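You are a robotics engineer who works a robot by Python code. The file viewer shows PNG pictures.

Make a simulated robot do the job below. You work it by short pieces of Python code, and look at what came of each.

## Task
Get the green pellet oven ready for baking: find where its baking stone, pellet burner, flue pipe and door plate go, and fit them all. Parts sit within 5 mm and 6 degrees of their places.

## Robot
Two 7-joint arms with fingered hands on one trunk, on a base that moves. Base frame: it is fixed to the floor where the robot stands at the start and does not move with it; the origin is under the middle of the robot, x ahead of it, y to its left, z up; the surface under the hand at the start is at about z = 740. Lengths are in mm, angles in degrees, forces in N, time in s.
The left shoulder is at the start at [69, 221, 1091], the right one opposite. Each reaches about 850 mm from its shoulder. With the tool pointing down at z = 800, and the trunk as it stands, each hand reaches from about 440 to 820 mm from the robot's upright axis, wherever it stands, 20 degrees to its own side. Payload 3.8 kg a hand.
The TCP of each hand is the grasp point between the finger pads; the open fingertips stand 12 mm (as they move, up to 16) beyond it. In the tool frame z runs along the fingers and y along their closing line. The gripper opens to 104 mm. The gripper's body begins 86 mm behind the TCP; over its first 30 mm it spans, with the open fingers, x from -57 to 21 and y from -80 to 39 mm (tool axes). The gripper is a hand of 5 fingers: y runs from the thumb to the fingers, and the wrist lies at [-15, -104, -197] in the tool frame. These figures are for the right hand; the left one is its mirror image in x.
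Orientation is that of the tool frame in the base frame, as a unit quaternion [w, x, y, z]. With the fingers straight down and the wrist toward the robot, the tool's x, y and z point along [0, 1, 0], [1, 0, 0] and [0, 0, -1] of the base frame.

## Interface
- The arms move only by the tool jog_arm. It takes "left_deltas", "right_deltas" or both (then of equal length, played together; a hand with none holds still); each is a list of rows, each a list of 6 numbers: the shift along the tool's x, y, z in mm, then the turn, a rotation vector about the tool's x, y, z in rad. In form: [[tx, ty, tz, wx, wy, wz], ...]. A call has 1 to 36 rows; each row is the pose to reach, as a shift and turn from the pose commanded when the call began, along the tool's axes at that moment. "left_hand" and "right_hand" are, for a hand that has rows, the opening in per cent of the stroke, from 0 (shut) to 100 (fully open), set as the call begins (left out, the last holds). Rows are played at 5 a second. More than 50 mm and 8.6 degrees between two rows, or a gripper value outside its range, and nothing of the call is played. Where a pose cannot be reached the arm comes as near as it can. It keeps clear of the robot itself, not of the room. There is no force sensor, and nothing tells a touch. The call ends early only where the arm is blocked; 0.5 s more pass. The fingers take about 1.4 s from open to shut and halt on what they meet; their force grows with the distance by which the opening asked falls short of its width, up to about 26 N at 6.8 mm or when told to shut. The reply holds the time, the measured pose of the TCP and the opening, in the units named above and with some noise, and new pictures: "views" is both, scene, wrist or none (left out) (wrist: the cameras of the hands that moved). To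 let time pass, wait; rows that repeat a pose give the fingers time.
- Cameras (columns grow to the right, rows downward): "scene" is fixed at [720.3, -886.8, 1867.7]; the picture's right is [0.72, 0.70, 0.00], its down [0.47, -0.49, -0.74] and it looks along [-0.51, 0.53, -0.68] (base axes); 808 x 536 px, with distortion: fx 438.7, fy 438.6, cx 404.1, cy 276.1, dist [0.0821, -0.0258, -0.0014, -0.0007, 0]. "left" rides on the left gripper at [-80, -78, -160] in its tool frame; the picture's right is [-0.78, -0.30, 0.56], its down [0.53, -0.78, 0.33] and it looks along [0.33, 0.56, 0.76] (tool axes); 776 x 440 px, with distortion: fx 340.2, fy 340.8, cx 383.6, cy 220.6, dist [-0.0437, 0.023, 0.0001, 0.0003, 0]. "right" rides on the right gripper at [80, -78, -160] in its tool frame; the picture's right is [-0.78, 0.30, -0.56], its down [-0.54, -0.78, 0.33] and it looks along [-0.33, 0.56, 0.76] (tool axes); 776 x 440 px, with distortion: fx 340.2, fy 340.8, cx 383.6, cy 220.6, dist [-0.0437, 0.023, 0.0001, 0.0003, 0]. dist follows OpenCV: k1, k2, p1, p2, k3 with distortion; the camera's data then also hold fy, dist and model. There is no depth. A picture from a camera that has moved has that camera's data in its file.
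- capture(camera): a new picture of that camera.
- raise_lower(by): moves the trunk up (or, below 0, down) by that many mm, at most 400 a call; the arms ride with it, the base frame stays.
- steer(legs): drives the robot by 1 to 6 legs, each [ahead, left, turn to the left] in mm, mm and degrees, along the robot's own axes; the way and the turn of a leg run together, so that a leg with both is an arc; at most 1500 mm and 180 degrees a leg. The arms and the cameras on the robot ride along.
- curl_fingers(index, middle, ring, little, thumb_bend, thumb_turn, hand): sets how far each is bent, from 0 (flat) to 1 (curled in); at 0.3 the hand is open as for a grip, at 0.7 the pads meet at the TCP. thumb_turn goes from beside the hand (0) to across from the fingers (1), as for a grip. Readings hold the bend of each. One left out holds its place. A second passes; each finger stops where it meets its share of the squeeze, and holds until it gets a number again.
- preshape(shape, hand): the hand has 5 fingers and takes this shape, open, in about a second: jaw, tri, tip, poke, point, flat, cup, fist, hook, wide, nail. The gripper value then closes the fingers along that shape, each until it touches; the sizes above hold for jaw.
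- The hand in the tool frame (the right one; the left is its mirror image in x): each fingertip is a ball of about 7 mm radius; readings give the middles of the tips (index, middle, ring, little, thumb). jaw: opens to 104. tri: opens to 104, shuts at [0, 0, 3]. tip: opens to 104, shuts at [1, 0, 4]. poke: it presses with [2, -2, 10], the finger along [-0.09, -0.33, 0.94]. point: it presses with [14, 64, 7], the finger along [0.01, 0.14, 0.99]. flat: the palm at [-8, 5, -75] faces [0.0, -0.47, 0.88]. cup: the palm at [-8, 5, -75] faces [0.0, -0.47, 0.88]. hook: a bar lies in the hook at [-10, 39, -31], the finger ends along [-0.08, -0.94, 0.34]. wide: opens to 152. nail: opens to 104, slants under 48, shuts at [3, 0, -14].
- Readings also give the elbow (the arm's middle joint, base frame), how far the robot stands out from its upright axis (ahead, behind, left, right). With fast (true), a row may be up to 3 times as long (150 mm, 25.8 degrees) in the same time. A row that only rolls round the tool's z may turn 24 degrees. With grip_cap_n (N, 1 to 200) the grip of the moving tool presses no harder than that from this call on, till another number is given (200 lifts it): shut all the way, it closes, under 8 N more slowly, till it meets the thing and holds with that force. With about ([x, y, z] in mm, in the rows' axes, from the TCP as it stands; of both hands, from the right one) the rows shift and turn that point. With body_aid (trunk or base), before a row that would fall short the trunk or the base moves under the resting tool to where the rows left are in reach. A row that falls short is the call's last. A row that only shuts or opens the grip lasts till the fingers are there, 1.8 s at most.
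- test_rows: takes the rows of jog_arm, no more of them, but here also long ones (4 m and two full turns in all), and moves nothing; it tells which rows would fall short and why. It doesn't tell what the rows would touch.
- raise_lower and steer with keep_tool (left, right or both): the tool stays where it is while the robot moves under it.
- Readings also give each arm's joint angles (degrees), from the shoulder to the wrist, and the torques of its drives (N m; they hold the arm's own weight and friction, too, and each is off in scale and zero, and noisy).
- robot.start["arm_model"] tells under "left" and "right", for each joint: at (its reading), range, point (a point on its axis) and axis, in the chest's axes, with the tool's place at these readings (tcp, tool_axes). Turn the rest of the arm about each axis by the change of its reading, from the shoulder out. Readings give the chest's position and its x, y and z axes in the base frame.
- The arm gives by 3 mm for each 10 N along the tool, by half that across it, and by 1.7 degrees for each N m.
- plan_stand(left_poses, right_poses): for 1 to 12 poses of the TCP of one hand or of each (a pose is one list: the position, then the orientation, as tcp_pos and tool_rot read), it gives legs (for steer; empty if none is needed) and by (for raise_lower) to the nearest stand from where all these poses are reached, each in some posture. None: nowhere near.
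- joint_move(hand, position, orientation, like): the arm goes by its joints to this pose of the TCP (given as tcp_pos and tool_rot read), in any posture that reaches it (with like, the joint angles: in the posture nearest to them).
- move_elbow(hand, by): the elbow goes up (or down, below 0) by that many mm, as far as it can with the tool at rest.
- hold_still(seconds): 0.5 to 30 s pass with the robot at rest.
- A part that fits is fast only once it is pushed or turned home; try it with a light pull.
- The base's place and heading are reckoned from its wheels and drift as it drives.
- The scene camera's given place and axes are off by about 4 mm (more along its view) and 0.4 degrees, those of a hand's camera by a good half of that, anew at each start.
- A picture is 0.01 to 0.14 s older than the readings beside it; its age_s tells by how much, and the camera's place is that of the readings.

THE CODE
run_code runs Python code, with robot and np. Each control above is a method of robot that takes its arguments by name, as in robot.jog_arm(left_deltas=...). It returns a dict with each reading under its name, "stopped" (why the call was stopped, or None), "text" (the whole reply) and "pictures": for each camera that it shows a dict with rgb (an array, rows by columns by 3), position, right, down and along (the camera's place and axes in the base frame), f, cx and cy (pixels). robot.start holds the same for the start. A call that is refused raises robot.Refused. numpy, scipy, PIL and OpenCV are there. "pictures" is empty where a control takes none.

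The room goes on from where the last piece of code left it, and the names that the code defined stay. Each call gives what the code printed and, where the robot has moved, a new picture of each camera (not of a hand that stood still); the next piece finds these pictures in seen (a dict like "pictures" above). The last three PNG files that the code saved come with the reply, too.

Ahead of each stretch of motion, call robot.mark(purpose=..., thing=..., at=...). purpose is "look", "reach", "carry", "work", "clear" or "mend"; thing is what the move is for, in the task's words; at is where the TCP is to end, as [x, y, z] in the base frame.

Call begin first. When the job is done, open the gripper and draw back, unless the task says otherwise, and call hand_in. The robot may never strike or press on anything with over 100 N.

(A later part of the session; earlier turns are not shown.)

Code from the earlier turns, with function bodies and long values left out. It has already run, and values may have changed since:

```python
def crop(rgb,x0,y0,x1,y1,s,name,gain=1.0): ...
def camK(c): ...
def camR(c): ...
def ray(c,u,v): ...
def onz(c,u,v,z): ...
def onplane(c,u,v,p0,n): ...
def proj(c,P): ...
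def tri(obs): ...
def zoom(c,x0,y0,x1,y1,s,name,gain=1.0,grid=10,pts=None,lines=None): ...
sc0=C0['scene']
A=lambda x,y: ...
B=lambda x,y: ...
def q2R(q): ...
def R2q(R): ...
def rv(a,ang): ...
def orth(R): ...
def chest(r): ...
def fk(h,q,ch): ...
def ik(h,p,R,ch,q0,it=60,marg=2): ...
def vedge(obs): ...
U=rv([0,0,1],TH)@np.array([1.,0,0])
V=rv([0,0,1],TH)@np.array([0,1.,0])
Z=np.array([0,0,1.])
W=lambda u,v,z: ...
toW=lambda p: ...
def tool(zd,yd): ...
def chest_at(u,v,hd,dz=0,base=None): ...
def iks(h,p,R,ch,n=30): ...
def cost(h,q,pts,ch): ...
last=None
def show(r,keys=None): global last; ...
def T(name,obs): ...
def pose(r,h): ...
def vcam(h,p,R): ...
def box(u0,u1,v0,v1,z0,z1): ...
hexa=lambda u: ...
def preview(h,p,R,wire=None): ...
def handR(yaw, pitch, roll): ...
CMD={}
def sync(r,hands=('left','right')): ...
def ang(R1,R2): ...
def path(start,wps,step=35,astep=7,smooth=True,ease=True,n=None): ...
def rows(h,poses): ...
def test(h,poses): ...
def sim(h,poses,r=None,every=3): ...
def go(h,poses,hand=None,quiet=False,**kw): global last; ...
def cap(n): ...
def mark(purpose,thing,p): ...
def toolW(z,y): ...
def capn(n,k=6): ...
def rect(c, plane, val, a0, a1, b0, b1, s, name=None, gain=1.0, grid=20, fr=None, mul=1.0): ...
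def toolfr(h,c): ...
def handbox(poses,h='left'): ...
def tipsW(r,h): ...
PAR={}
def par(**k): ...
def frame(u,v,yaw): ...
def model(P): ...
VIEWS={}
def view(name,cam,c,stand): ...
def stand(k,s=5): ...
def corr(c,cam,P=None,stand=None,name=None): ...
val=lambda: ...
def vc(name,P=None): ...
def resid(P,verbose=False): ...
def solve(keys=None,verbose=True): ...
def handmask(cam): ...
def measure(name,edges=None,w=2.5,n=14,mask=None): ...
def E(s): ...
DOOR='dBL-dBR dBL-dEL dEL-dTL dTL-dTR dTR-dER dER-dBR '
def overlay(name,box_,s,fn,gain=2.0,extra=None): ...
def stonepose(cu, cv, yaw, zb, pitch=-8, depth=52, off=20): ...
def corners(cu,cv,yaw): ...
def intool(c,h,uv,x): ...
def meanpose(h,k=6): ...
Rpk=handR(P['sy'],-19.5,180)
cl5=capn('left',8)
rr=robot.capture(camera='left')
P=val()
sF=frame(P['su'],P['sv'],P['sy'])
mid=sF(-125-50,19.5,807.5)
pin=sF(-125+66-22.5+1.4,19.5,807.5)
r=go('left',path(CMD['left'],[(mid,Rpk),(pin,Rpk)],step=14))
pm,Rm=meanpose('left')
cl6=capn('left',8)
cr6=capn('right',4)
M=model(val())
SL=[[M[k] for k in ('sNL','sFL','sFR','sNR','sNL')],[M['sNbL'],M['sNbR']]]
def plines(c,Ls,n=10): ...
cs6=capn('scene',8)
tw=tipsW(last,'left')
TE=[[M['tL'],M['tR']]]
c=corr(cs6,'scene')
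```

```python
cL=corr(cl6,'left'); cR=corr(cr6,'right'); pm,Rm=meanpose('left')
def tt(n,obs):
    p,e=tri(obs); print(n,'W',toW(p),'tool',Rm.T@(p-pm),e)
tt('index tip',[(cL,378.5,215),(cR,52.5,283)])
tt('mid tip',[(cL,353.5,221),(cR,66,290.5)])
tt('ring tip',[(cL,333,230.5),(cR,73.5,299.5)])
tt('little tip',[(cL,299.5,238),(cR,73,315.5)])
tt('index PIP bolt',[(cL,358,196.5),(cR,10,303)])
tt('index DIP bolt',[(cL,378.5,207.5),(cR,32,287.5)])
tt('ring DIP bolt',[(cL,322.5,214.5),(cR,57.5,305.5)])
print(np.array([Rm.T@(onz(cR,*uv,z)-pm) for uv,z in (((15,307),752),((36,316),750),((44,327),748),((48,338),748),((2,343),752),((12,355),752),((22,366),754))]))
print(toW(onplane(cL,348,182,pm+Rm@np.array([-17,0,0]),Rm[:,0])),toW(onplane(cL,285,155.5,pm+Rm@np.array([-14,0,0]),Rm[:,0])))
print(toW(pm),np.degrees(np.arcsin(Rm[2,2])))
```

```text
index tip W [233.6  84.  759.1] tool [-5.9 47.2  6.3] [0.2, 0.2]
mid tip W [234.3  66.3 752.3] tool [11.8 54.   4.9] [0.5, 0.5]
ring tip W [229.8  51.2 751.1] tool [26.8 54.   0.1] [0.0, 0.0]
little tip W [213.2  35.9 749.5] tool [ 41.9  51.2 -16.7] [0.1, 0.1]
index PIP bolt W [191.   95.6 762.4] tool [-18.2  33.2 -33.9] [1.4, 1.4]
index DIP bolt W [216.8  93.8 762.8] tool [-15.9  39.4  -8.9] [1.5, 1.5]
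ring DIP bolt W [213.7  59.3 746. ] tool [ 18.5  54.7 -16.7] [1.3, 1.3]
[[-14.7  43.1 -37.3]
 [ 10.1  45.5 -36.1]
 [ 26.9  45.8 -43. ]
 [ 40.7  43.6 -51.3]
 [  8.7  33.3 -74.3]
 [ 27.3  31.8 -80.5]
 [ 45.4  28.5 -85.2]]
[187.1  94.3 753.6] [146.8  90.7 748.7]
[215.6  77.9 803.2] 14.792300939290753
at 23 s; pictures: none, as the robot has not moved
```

```python
CMD['left']=(meanpose('left')[0]+Z*1.0,meanpose('left')[1])
Rpk=handR(P['sy'],-18,183)
print('x axis z',Rpk[2,0])
mark('mend','baking stone',sF(-125+45,19.5,810))
pre=sF(-125-42,19.5,810.5)
r=go('left',path(CMD['left'],[(pre,Rpk)],n=3),hand=100)
print(r['left_opening'],r['left_fingertips'],r['left_bend']); print(np.array([toW(a) for a in tipsW(r,'left')]))
def nowtips(h='left'):
    r=robot.test_rows(**{h+'_deltas':[[0,0,0,0,0,0]]}); print(r['text']); return r
pm,Rm=meanpose('left'); print(toW(pm),np.degrees(np.arcsin(Rm[2]))); rr=nowtips(); print(rr.keys())
```

```text
x axis z 0.049774452221389494
left t 23.9 stopped None tcpW [212.9  81.5 812. ] err [-3.1  0.8  1.5] angerr [ 0.1  0.4 -0.1] open 97.0
   q [23.4, 30.9, -87.0, 95.2, -54.4, -64.9, -70.2] tq [8.08, 1.74, 4.51, 3.63, -0.45, -0.34, 0.04] elbow [-116.8  334.9 1003.1] out [536.0, 350.0, 411.0, 515.0]
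97.0 [[-6.5, 59.5, 2.9], [11.6, 63.8, 3.2], [27.8, 60.4, 0.2], [43.5, 56.6, -18.7], [0.1, -59.8, 1.5]] [0.3, 0.27, 0.3, 0.3, 0.34, 0.97]
[[233.6  85.7 755.9]
 [235.6  67.5 752.8]
 [232.   51.4 755.9]
 [213.2  35.2 754.6]
 [196.1  83.8 869.4]]
[212.7  81.6 810.4] [  2.9 -72.2  17.6]
every row is in reach
left fingertips at the last pose, as now bent (base frame): [[246.0, 56.0, 755.0], [245.0, 39.0, 752.0], [240.0, 22.0, 755.0], [219.0, 9.0, 753.0], [207.0, 60.0, 868.0]]
dict_keys(['stopped', 'text', 'every row is in reach', 'left fingertips at the last pose, as now bent (base frame)', 'pictures'])
at 24 s; pictures: scene, left
```

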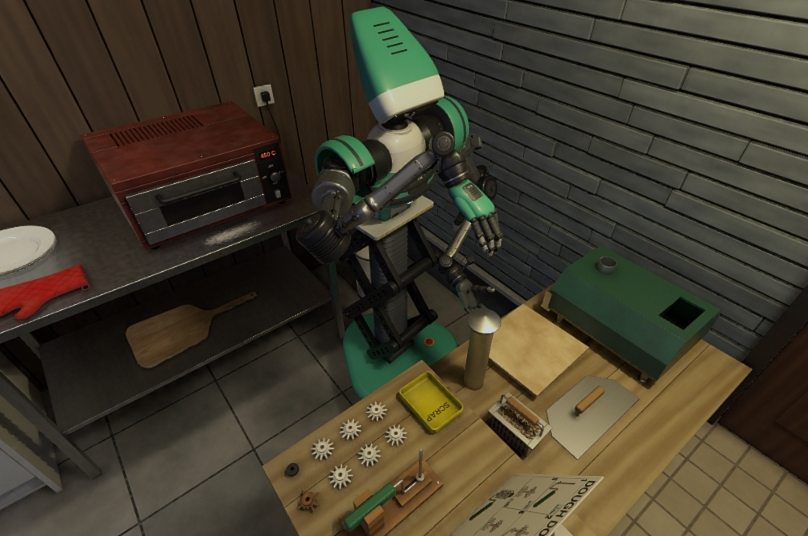

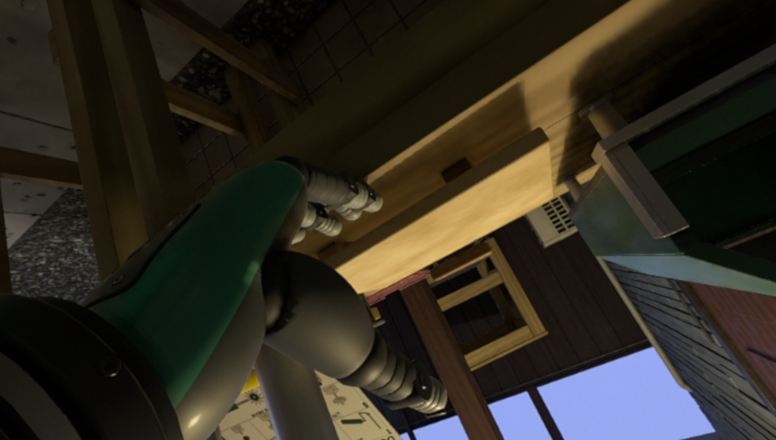

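```python
mark('reach','baking stone',sF(-125+45,19.5,810))
r=go('left',path(CMD['left'],[(sF(-125-2,19.5,810.5),Rpk)],step=7))
print(r['left_opening'],r['left_fingertips'],r['left_bend']); print(np.array([toW(a) for a in tipsW(r,'left')]))
pm,Rm=meanpose('left'); print(toW(pm),np.degrees(np.arcsin(Rm[2])))
def look(name_l='a.png',name_r='b.png',Ls=None,boxl=(200,0,776,440),boxr=(0,90,340,420)):
    cl=capn('left',6); cr=capn('right',3)
    zoom(cl,*boxl,2.4,name_l,2.0,lines=plines(corr(cl,'left'),Ls or SL))
    if name_r: zoom(cr,*boxr,3,name_r,1.6,lines=plines(corr(cr,'right'),Ls or SL))
    return cl,cr
cl7,cr7=look()
```

```text
left t 26.4 stopped stopped in row 7 (left hand): the arm was blocked; the commanded pose is now the measured one tcpW [220.2  79.9 803.3] err [-35.7  -2.3  -7.2] angerr [-0.   5.7 -2.3] open 92.3
   q [24.3, 32.1, -85.5, 97.4, -46.7, -61.0, -75.6] tq [7.52, 1.63, 4.22, 4.44, -0.41, 0.06, 0.06] elbow [-112.2  345.  1006.9] out [536.0, 350.0, 417.0, 515.0]
t: 26.4
left_tcp_pos: [228.6, 51.3, 803.3]
left_tool_rot: [-0.499, 0.426, -0.461, 0.598]
left_opening: 92.3
left_shape: jaw
left_bend: [0.34, 0.35, 0.34, 0.34, 0.35, 0.98]
left_fingertips: [[-5.6, 54.2, 3.7], [12.0, 52.8, 4.4], [27.5, 53.4, -0.5], [43.1, 54.0, -17.2], [-0.1, -55.1, 3.7]]
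left_joint angles: [24.3, 32.1, -85.5, 97.4, -46.7, -61.0, -75.6]
left_joint torques: [7.52, 1.63, 4.22, 4.44, -0.41, 0.06, 0.06]
left_elbow: [-67.4, 356.5, 1006.9]
right_tcp_pos: [269.0, -183.8, 1248.2]
right_tool_rot: [0.001, 0.706, 0.709, 0.0]
right_opening: 103.6
right_shape: jaw
right_bend: [0.3, 0.3, 0.3, 0.3, 0.3, 0.97]
right_fingertips: [[5.9, 57.8, 2.9], [-11.1, 59.4, 3.4], [-28.5, 58.2, -0.7], [-42.7, 56.9, -18.7], [-0.7, -58.8, 1.7]]
right_joint angles: [90.6, 52.2, -52.6, 114.6, -109.2, 103.3, -127.6]
right_joint torques: [17.44, 0.06, 6.63, -0.33, -0.25, -0.53, -0.16]
right_elbow: [29.8, -438.0, 1261.5]
left joints allow a turn about the tool's z of: [100.0, -140.0]
trunk travel left (down, up): [-324.0, 132.0]
robot x, y, heading: [-189.9, -1.5, 0.4]
stands out: [536.0, 350.0, 417.0, 515.0]
chest position: [-209.6, 0.4, 1253.1]
chest axes: [[0.9989, 0.0024, -0.0469], [-0.0024, 1.0, 0.0], [0.0469, 0.0002, 0.9989]]
stopped in row 7 (left hand): the arm was blocked; the commanded pose is now the measured one
92.3 [[-5.6, 54.2, 3.7], [12.0, 52.8, 4.4], [27.5, 53.4, -0.5], [43.1, 54.0, -17.2], [-0.1, -55.1, 3.7]] [0.34, 0.35, 0.34, 0.34, 0.35, 0.98]
[[235.4  82.8 750.9]
 [235.6  65.2 753.3]
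 [230.7  49.7 752.4]
 [214.3  34.2 749.1]
 [212.2  82.8 857.9]]
[219.9  77.8 802.5] [  2.8 -77.6  12.1]
at 26 s; pictures: scene, left, a.png, b.png
```

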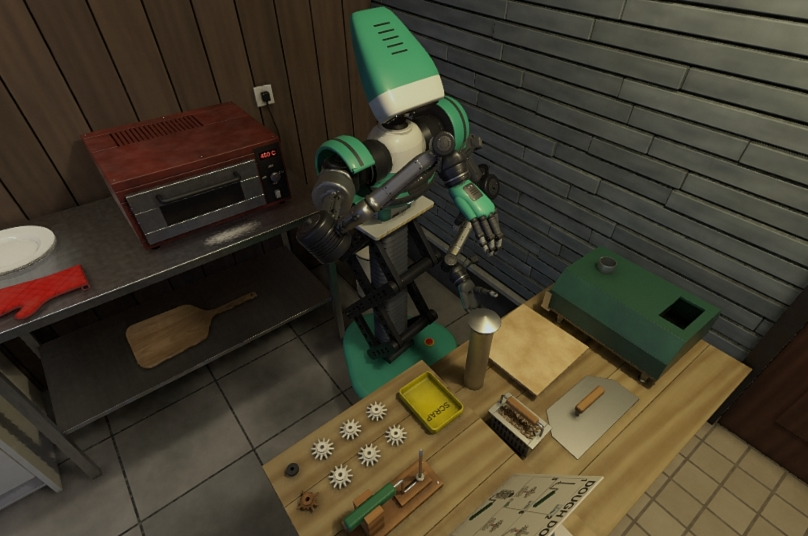

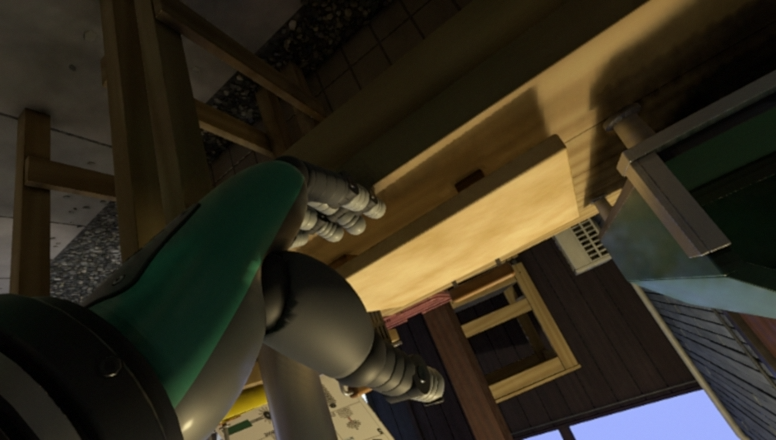

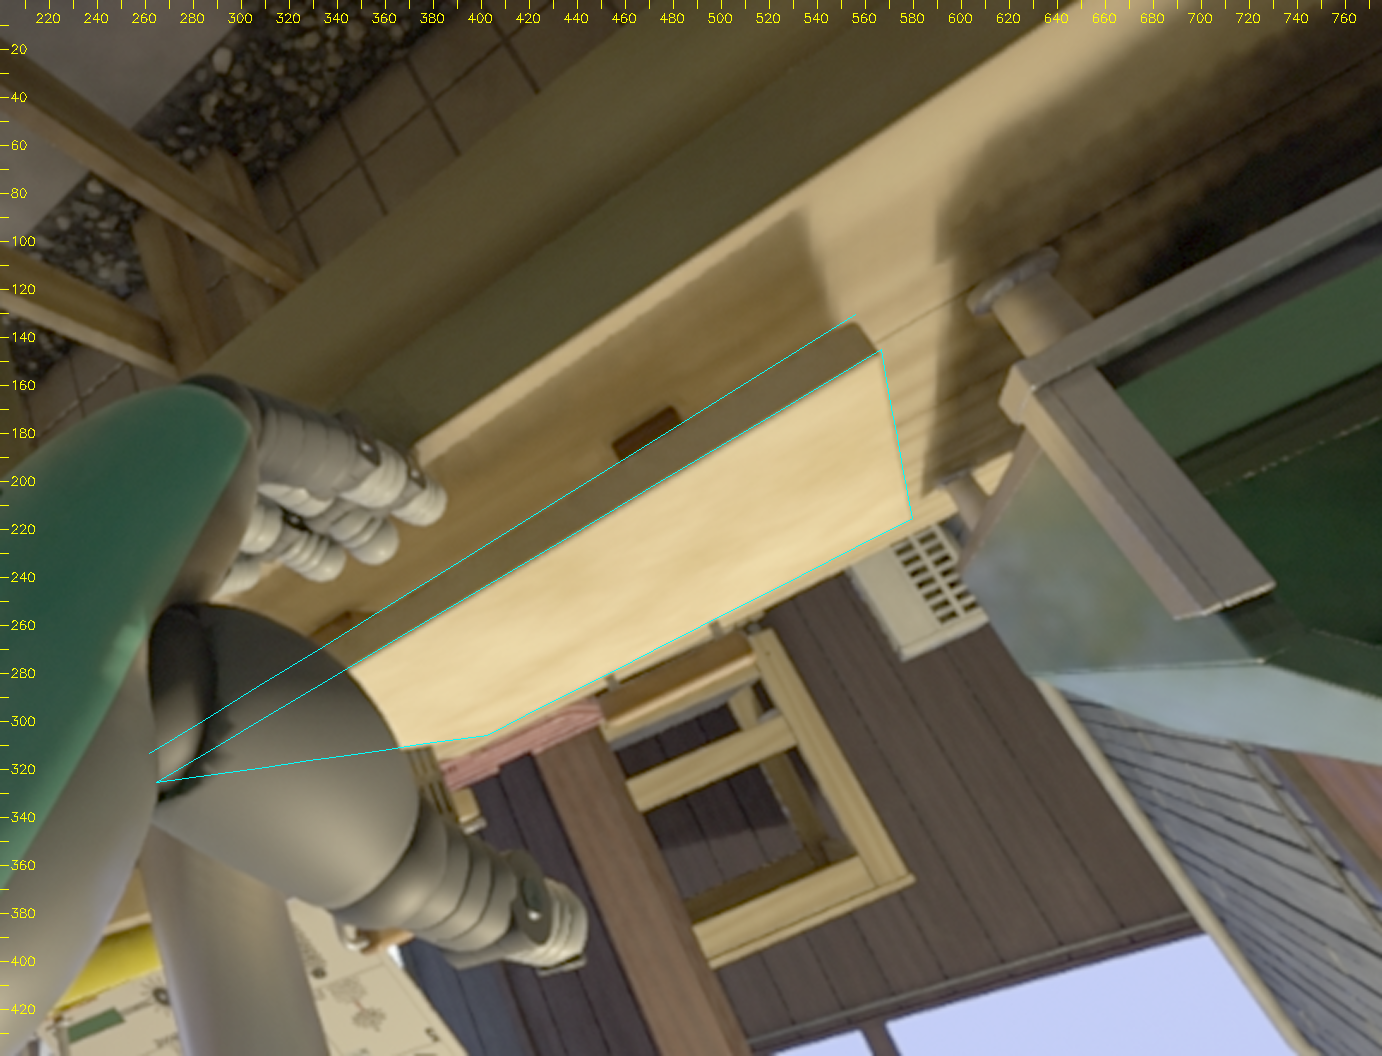

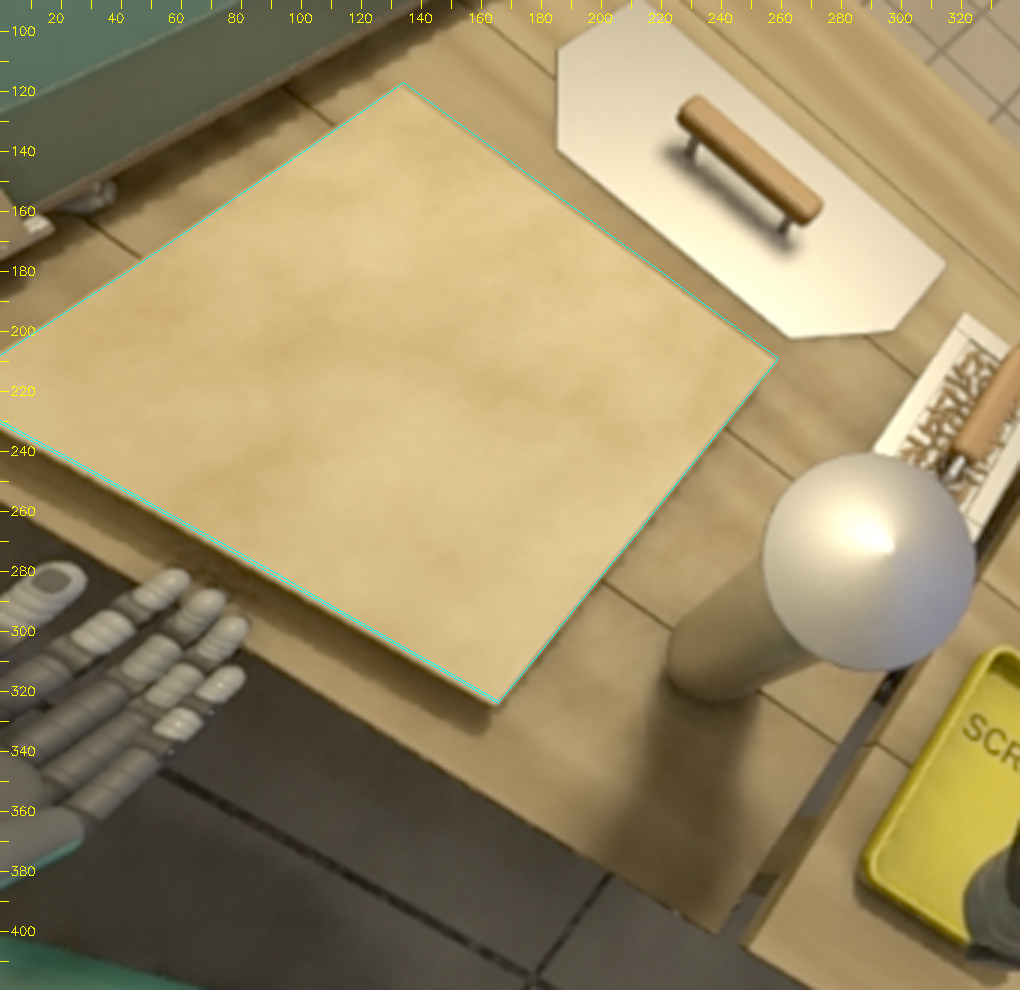

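```python
CMD['left']=(meanpose('left')[0]+Z*1.0,meanpose('left')[1])
def at_tool(pW,R,pt): return pW-R@np.array(pt,float)
MCP=(19.5-0,33,-70)
Rfl=handR(P['sy'],-55,180)
pre=at_tool(sF(-125-128,0,755),Rfl,MCP); deep=at_tool(sF(-125-28,0,754),Rfl,MCP)
print(toW(pre),toW(deep))
PP=path(CMD['left'],[(pre,Rfl)],step=25,astep=7)
sim('left',PP+[(deep,Rfl)]); test('left',PP+[(deep,Rfl)])
```

```text
[143.2  77.9 831.3] [243.1  81.8 830.3]
0 [214.2  77.8 805.6] [ 23.3  31.2 -86.2  95.7 -51.8 -62.5 -72.6] 0.0 elbow [-119.3  335.4 1004. ] wrist [ -3.7  65.5 854.9]
3 [179.5  77.8 818.1] [ 19.6  25.9 -90.5  82.9 -77.3 -74.5 -56.7] 0.0 elbow [-131.3  308.7  987.7] wrist [-41.9  59.3 792.1]
6 [147.2  77.9 829.8] [ 18.1  18.  -93.4  65.6 -92.4 -89.5 -46.2] 0.0 elbow [-131.4  269.3  974.4] wrist [-54.7  55.4 736.1]
8 [243.1  81.8 830.3] [ 25.9   8.1 -90.4  46.7 -90.4 -83.2 -36.7] 0.0 elbow [-84.5 225.  981.8] wrist [ 45.1  59.  728.6]
9 rows: left hand would fall short: row 3, 4, 5, 6, 7, 8, 9 (row 3: the arm would meet the robot's body; short by 4.0 mm and 2.0 degrees; another posture of the arm reaches the last pose; with body_aid the robot looks for a place from which the rows are in reach)
left fingertips at the last pose, as now bent (base frame): [[299.0, 55.0, 805.0], [297.0, 37.0, 805.0], [294.0, 21.0, 801.0], [283.0, 7.0, 787.0], [208.0, 57.0, 865.0]]
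at 26 s; pictures: scene
```

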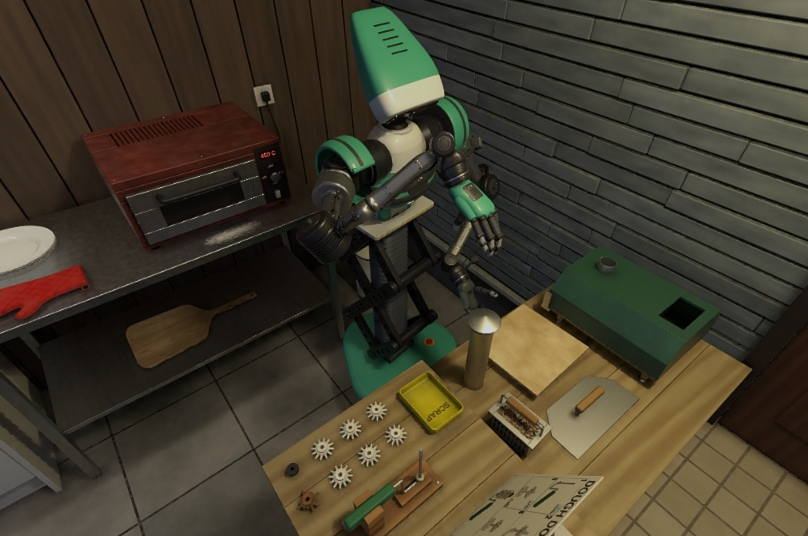

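```python
def tst(h,poses):
    t=robot.test_rows(**{h+'_deltas':rows(h,poses)})['text'].split('\n')[0]; return t[:170]
for pitch in (55,48):
  for yaw in (0,-8,-14,-20):
    for back in (105,):
        Rf=handR(P['sy']+yaw,-pitch,180)
        dirn=rv(Z,P['sy']+yaw)@U
        tgt=sF(-125-28,0,754)+V*(-np.sin(np.radians(yaw))*140)
        deep=at_tool(tgt,Rf,MCP); pre=deep-(sF(1,0,0)-sF(0,0,0))*(back-28)
        PP=path(CMD['left'],[(pre,Rf)],step=25,astep=7)
        print(pitch,yaw,'wrist',toW(pre+Rf@np.array([15,-104,-197])),tst('left',PP+[(deep,Rf)]))
```

```text
55 0 wrist [-31.3  56.1 728.5] left hand would fall short: row 4, 5, 6, 7, 8, 9 (row 4: the arm would meet the robot's body; short by 10.0 mm and 7.0 degrees; another posture of the arm reaches the las
55 -8 wrist [-29.9 101.3 728.5] left hand would fall short: row 4, 5, 6, 7, 8, 9 (row 4: the arm would meet the robot's body; short by 9.0 mm and 7.0 degrees; another posture of the arm reaches the last
55 -14 wrist [-26.5 134.8 728.5] left hand would fall short: row 4, 5, 6, 7, 8, 9 (row 4: the arm would meet the robot's body; short by 9.0 mm and 7.0 degrees; another posture of the arm reaches the last
55 -20 wrist [-21.1 167.4 728.5] left hand would fall short: row 4, 5, 6, 7, 8, 9 (row 4: the arm would meet the robot's body; short by 9.0 mm and 6.0 degrees; another posture of the arm reaches the last
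48 0 wrist [-33.   56.  751.3] left hand would fall short: row 4, 5, 6, 7, 8 (row 4: the arm would meet the robot's body; short by 9.0 mm and 7.0 degrees; another posture of the arm reaches the last po
48 -8 wrist [-31.6 101.5 751.3] left hand would fall short: row 4, 5, 6, 7, 8 (row 4: the arm would meet the robot's body; short by 8.0 mm and 6.0 degrees; another posture of the arm reaches the last po
48 -14 wrist [-28.2 135.2 751.3] left hand would fall short: row 4, 5, 6, 7, 8 (row 4: the arm would meet the robot's body; short by 8.0 mm and 6.0 degrees; another posture of the arm reaches the last po
48 -20 wrist [-22.7 168.  751.3] left hand would fall short: row 4, 5, 6, 7 (row 4: the arm would meet the robot's body; short by 8.0 mm and 5.0 degrees; another posture of the arm reaches the last pose;
at 26 s; pictures: scene
```

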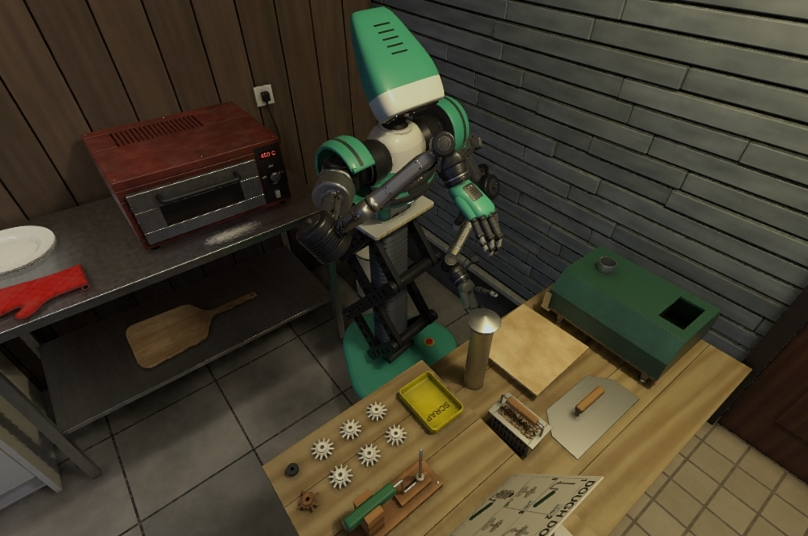

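```python
print([onplane(sc0,437,262,[0,y,0],[0,1,0]) for y in (100,130,160)])
Y=np.array([0,1.,0]); X=np.array([1.,0,0])
for sh in (80,110,140,170):
  for yaw in (0,-8):
        Rf=handR(P['sy']+yaw,-55,180)
        tgt=sF(-125-28,0,754)+V*(-np.sin(np.radians(yaw))*140)
        deep=at_tool(tgt,Rf,MCP)+V*sh; pre=deep-(sF(1,0,0)-sF(0,0,0))*(80)
        PP=[(CMD['left'][0]+V*sh,CMD['left'][1])]; PP+=path(PP[0],[(pre,Rf)],step=25,astep=7)
        print(sh,yaw,'wrist',toW(pre+Rf@np.array([15,-104,-197])),tst('left',PP+[(deep,Rf)]))
```

```text
[array([-62.6, 100. , 789.2]), array([-86.4, 130. , 756.4]), array([-110.2,  160. ,  723.6])]
80 0 wrist [-34.3 136.  728.5] left hand would fall short: row 5, 6, 7, 8, 9, 10 (row 5: the arm would meet the robot's body; short by 8.0 mm and 5.0 degrees; another posture of the arm reaches the las
80 -8 wrist [-32.9 181.2 728.5] left hand would fall short: row 5, 6, 7, 8, 9, 10 (row 5: the arm would meet the robot's body; short by 6.0 mm and 4.0 degrees; another posture of the arm reaches the las
110 0 wrist [-34.3 166.  728.5] left hand would fall short: row 5, 6, 7, 8, 9, 10 (row 5: the arm would meet the robot's body; short by 6.0 mm and 4.0 degrees; another posture of the arm reaches the las
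110 -8 wrist [-32.9 211.2 728.5] every row is in reach
140 0 wrist [-34.3 196.  728.5] every row is in reach
140 -8 wrist [-32.9 241.2 728.5] every row is in reach
170 0 wrist [-34.3 226.  728.5] every row is in reach
170 -8 wrist [-32.9 271.2 728.5] every row is in reach
at 26 s; pictures: scene
```

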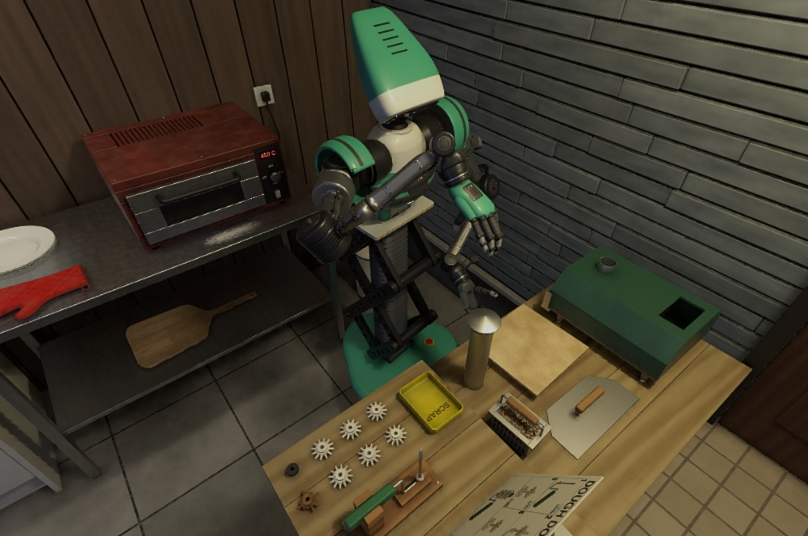

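```python
mark('mend','baking stone',W(165,78,830))
R1=handR(P['sy'],-22,180); p1=at_tool(sF(-125-118,0,762),R1,MCP); print(toW(p1))
r=go('left',path(CMD['left'],[(p1,R1)],n=2))
r=robot.steer(legs=[[-10,-155,-4]],keep_tool='left'); show(r)
sync(r); pm,Rm=meanpose('left'); CMD['left']=(pm+Z*1.0,Rm)
cl8=capn('left',6); cr8=capn('right',4)
stand(2,4); view('l8','left',cl8,2); view('r8','right',cr8,2)
zoom(cl8,200,0,776,440,2.4,'a.png',2.0,lines=plines(corr(cl8,'left'),SL+TE))
```

```text
[192.5  79.8 818.8]
left t 27.9 stopped None tcpW [192.9  82.6 820.4] err [0.3 2.8 1.6] angerr [ 0.  -0.4  0.1] open 92.4
   q [20.6, 30.5, -87.8, 94.8, -61.7, -70.0, -69.7] tq [5.77, 0.53, 2.67, 6.39, -0.97, -0.3, 0.05] elbow [-130.3  327.6 1001.2] out [537.0, 350.0, 408.0, 515.0]
t 31.7 stopped None
left tcpW [192.7  82.2 820.3] open 92.4 q [19.4, 55.5, -86.4, 101.9, -65.9, -65.0, -52.4] elbowW [-131.3  271.7 1067.9]
right tcpW [ 286.5 -334.  1247.5] open 103.6 q [90.5, 52.2, -52.6, 114.6, -109.3, 103.2, -127.6] elbowW [  62.6 -602.5 1259.8]
base [-208.0, -151.5, -4.3] out [537.0, 344.0, 514.0, 514.0] chest [-221.5, -153.2, 1254.5] [0.0473, -0.0027, 0.9989] travel [-325.0, 132.0]
at 32 s; pictures: scene, right, left, a.png
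```

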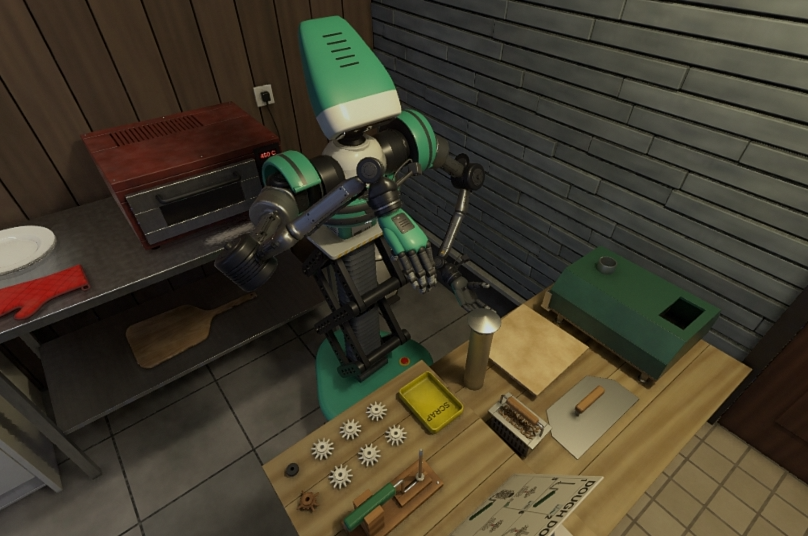

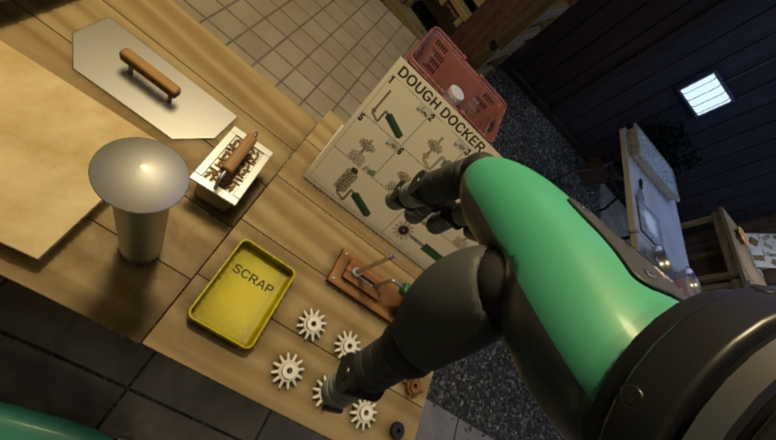

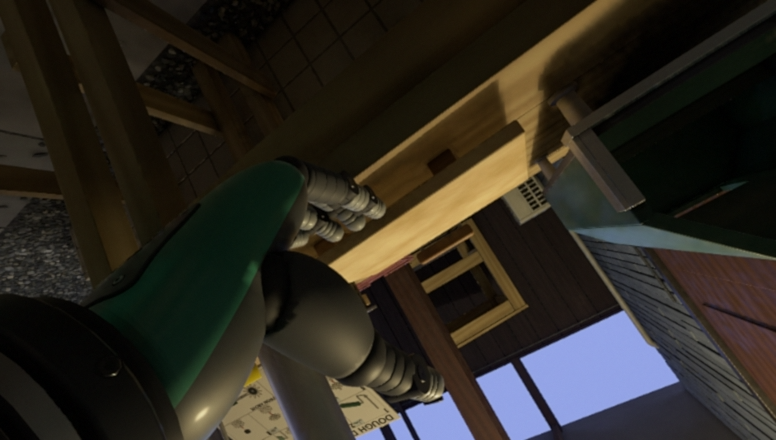

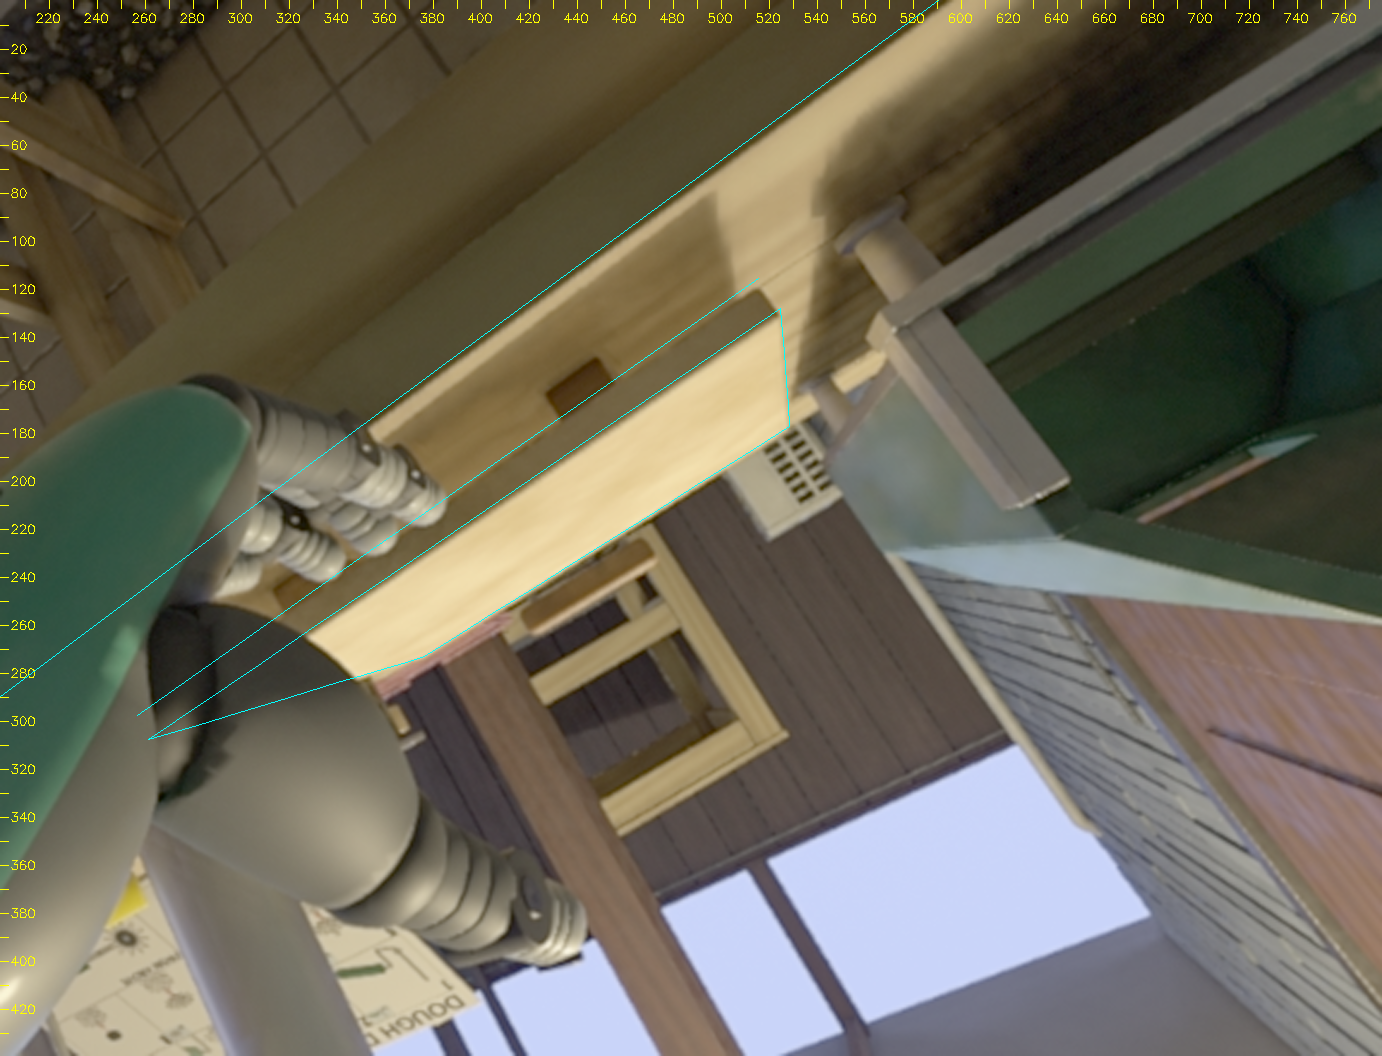

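```python
def fitstand(k,names,ws=(5,3,2)):
    keys=[f'st{k}_{a}' for a in 'xyh']+[f'{n}_{a}{i}' for n in names for a in 'tr' for i in range(3)]
    for w in ws:
        for n in names: measure(n,w=w)
        solve(keys,verbose=False)
    print({a:round(PAR[a][0],2) for a in keys})
VIEWS['l8']['pts']=[('sNL',525.5,131),('sFL',529,177.5),('giTR',646,200.5)]
VIEWS['l8']['edges']=E('sNL-sNR-.02-.6 sNL-sFL sFL-sFR-.05-.7 tL-tR ledgeBL-ledgeBR ledgeTL-ledgeTR giBR-giTR floorL-floorR')
VIEWS['r8']['edges']=E(DOOR+'sNL-sNR sFR-sNR-.55-.95 sFL-sFR-.1-.7 bNL-bFL bFL-bFR bNR-bFR tL-tR')
VIEWS['r8']['pts']=[('sNR',38,259.5),('dBL',110,16),('dBR',237,116.5),('bFR',272,152),('bNR',236,206)]
fitstand(2,['l8','r8'],(3,2))
STAND=2
def nom(p):
    P=val(); return rv(Z,-P[f'st{STAND}_h'])@(np.array(p)-np.array([P[f'st{STAND}_x'],P[f'st{STAND}_y'],0]))
def nomR(R): return rv(Z,-val()[f'st{STAND}_h'])@R
def wld(p):
    P=val(); return rv(Z,P[f'st{STAND}_h'])@np.array(p)+np.array([P[f'st{STAND}_x'],P[f'st{STAND}_y'],0])
def cw(c,cam): return corr(c,cam,None,STAND)
overlay('l8',(300,0,776,300),3,'a.png',extra=E('sNbL-sNbR')); overlay('r8',(0,0,330,360),3,'b.png')
Rfl=nomR(handR(P['sy'],-55,180))
pre=at_tool(nom(sF(-125-110,0,756)),Rfl,MCP)
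PP=path(CMD['left'],[(pre,Rfl)],step=25,astep=7); print(tst('left',PP+[(pre+U*85,Rfl)]))
```

```text
{'st2_x': -2.62, 'st2_y': -0.21, 'st2_h': 0.1, 'l8_t0': 0.12, 'l8_t1': -0.47, 'l8_t2': -0.08, 'l8_r0': 0.11, 'l8_r1': 0.02, 'l8_r2': 0.0, 'r8_t0': 0.52, 'r8_t1': 0.07, 'r8_t2': -0.19, 'r8_r0': 0.1, 'r8_r1': 0.02, 'r8_r2': 0.09}
every row is in reach
at 32 s; pictures: scene, a.png, b.png
```

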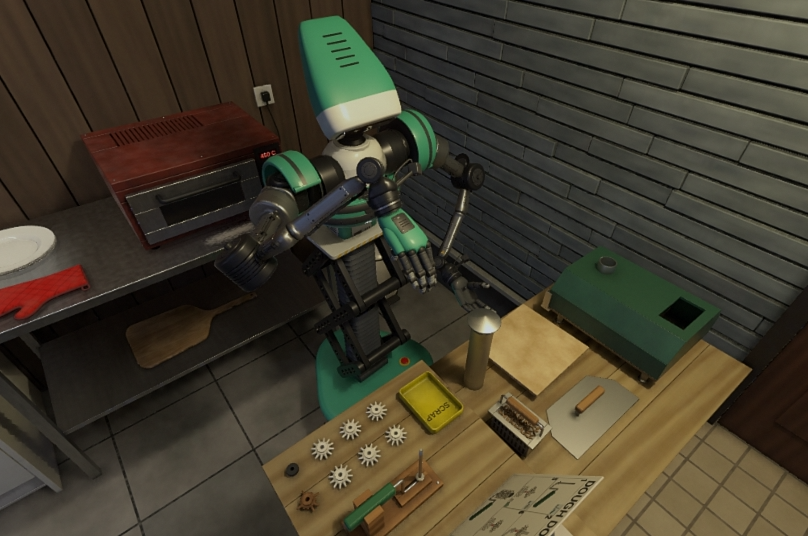

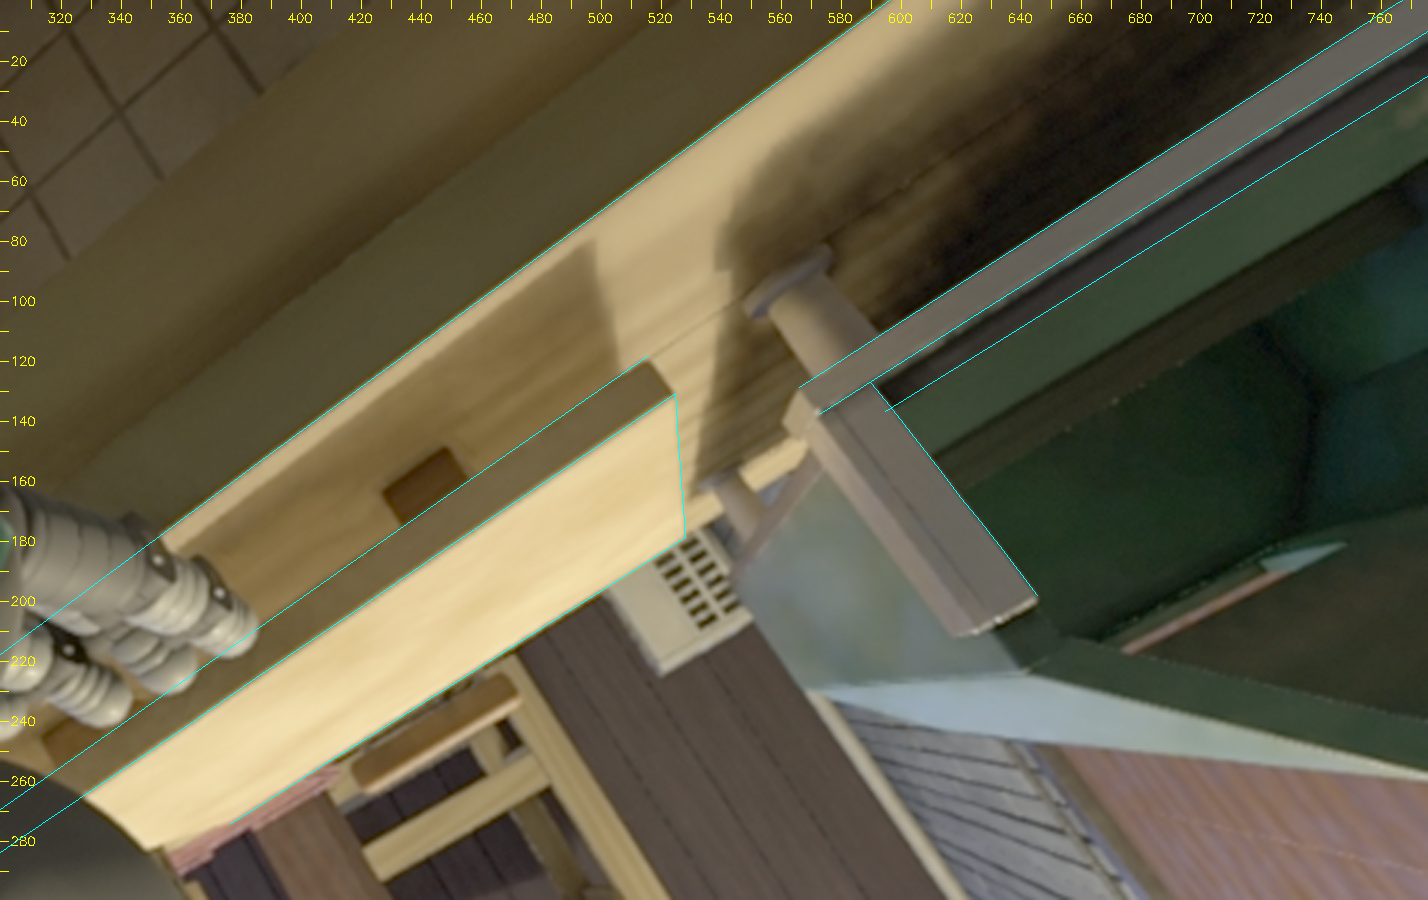

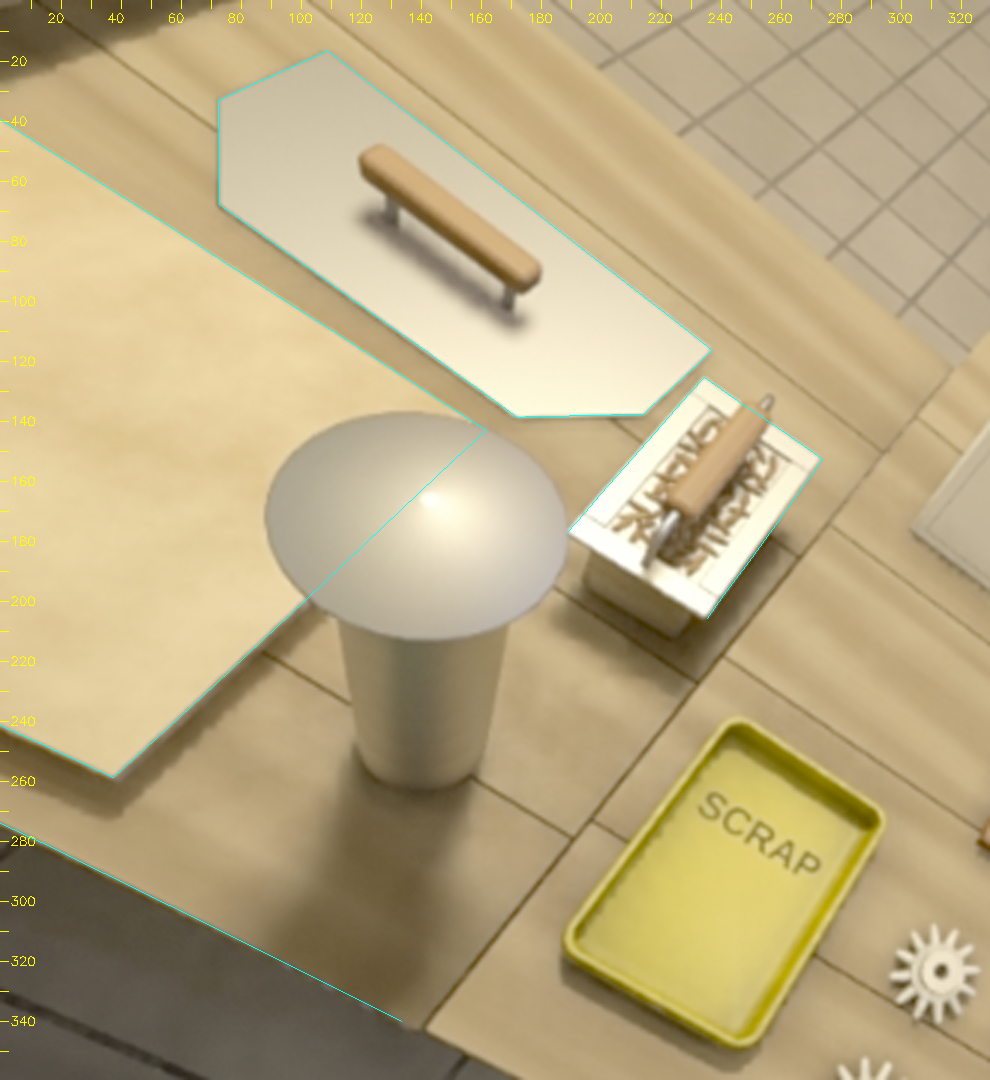

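```python
Rfl=nomR(handR(P['sy'],-57,180))
pre=at_tool(nom(sF(-125-110,0,756)),Rfl,MCP)
mark('reach','baking stone',pre+U*85)
r=go('left',path(CMD['left'],[(pre,Rfl)],step=25,astep=7))
r=robot.curl_fingers(hand='left',index=0,middle=0,ring=0,little=0); last=r
def tips(r=None,h='left'):
    r=r or last; print('open',r[h+'_opening'],r[h+'_fingertips'],r[h+'_bend']); print(np.array([toW(wld(a)) for a in tipsW(r,h)]))
tips(); print(r['t'],r['stopped'])
pm,Rm=meanpose('left'); print(toW(wld(pm)),np.degrees(np.arcsin(Rm[2])))
cl9=capn('left',6); zoom(cl9,200,0,600,440,2.6,'a.png',2.0,lines=plines(cw(cl9,'left'),SL+TE))
cs9=capn('scene',8); zoom(cs9,400,250,530,350,9,'b.png',2.0)
```

```text
left t 33.9 stopped None tcpW [160.9  79.6 832.5] err [-0.3  0.9 -0.2] angerr [ 0.2 -0.1 -0.4] open 92.4
   q [16.4, 36.8, -87.5, 68.1, -95.6, -92.4, -31.0] tq [5.66, 3.9, 2.2, 3.27, -0.5, -0.76, 0.05] elbow [-125.3  197.6 1008. ] out [537.0, 344.0, 439.0, 515.0]
open 122.3 [[-9.6, 80.4, -10.2], [10.8, 92.8, -10.9], [32.2, 93.6, -21.8], [49.8, 66.1, -26.0], [-0.1, -55.1, 3.7]] [0.13, 0.1, 0.03, 0.16, 0.33, 1.0]
[[219.9  91.1 779.8]
 [230.6  71.1 772.4]
 [226.   49.5 762.8]
 [201.3  31.1 774.2]
 [114.2  77.9 865.2]]
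35.2 None
[160.   78.6 832.1] [  0.  -33.1  56.9]
at 35 s; pictures: scene, left, a.png, b.png
```

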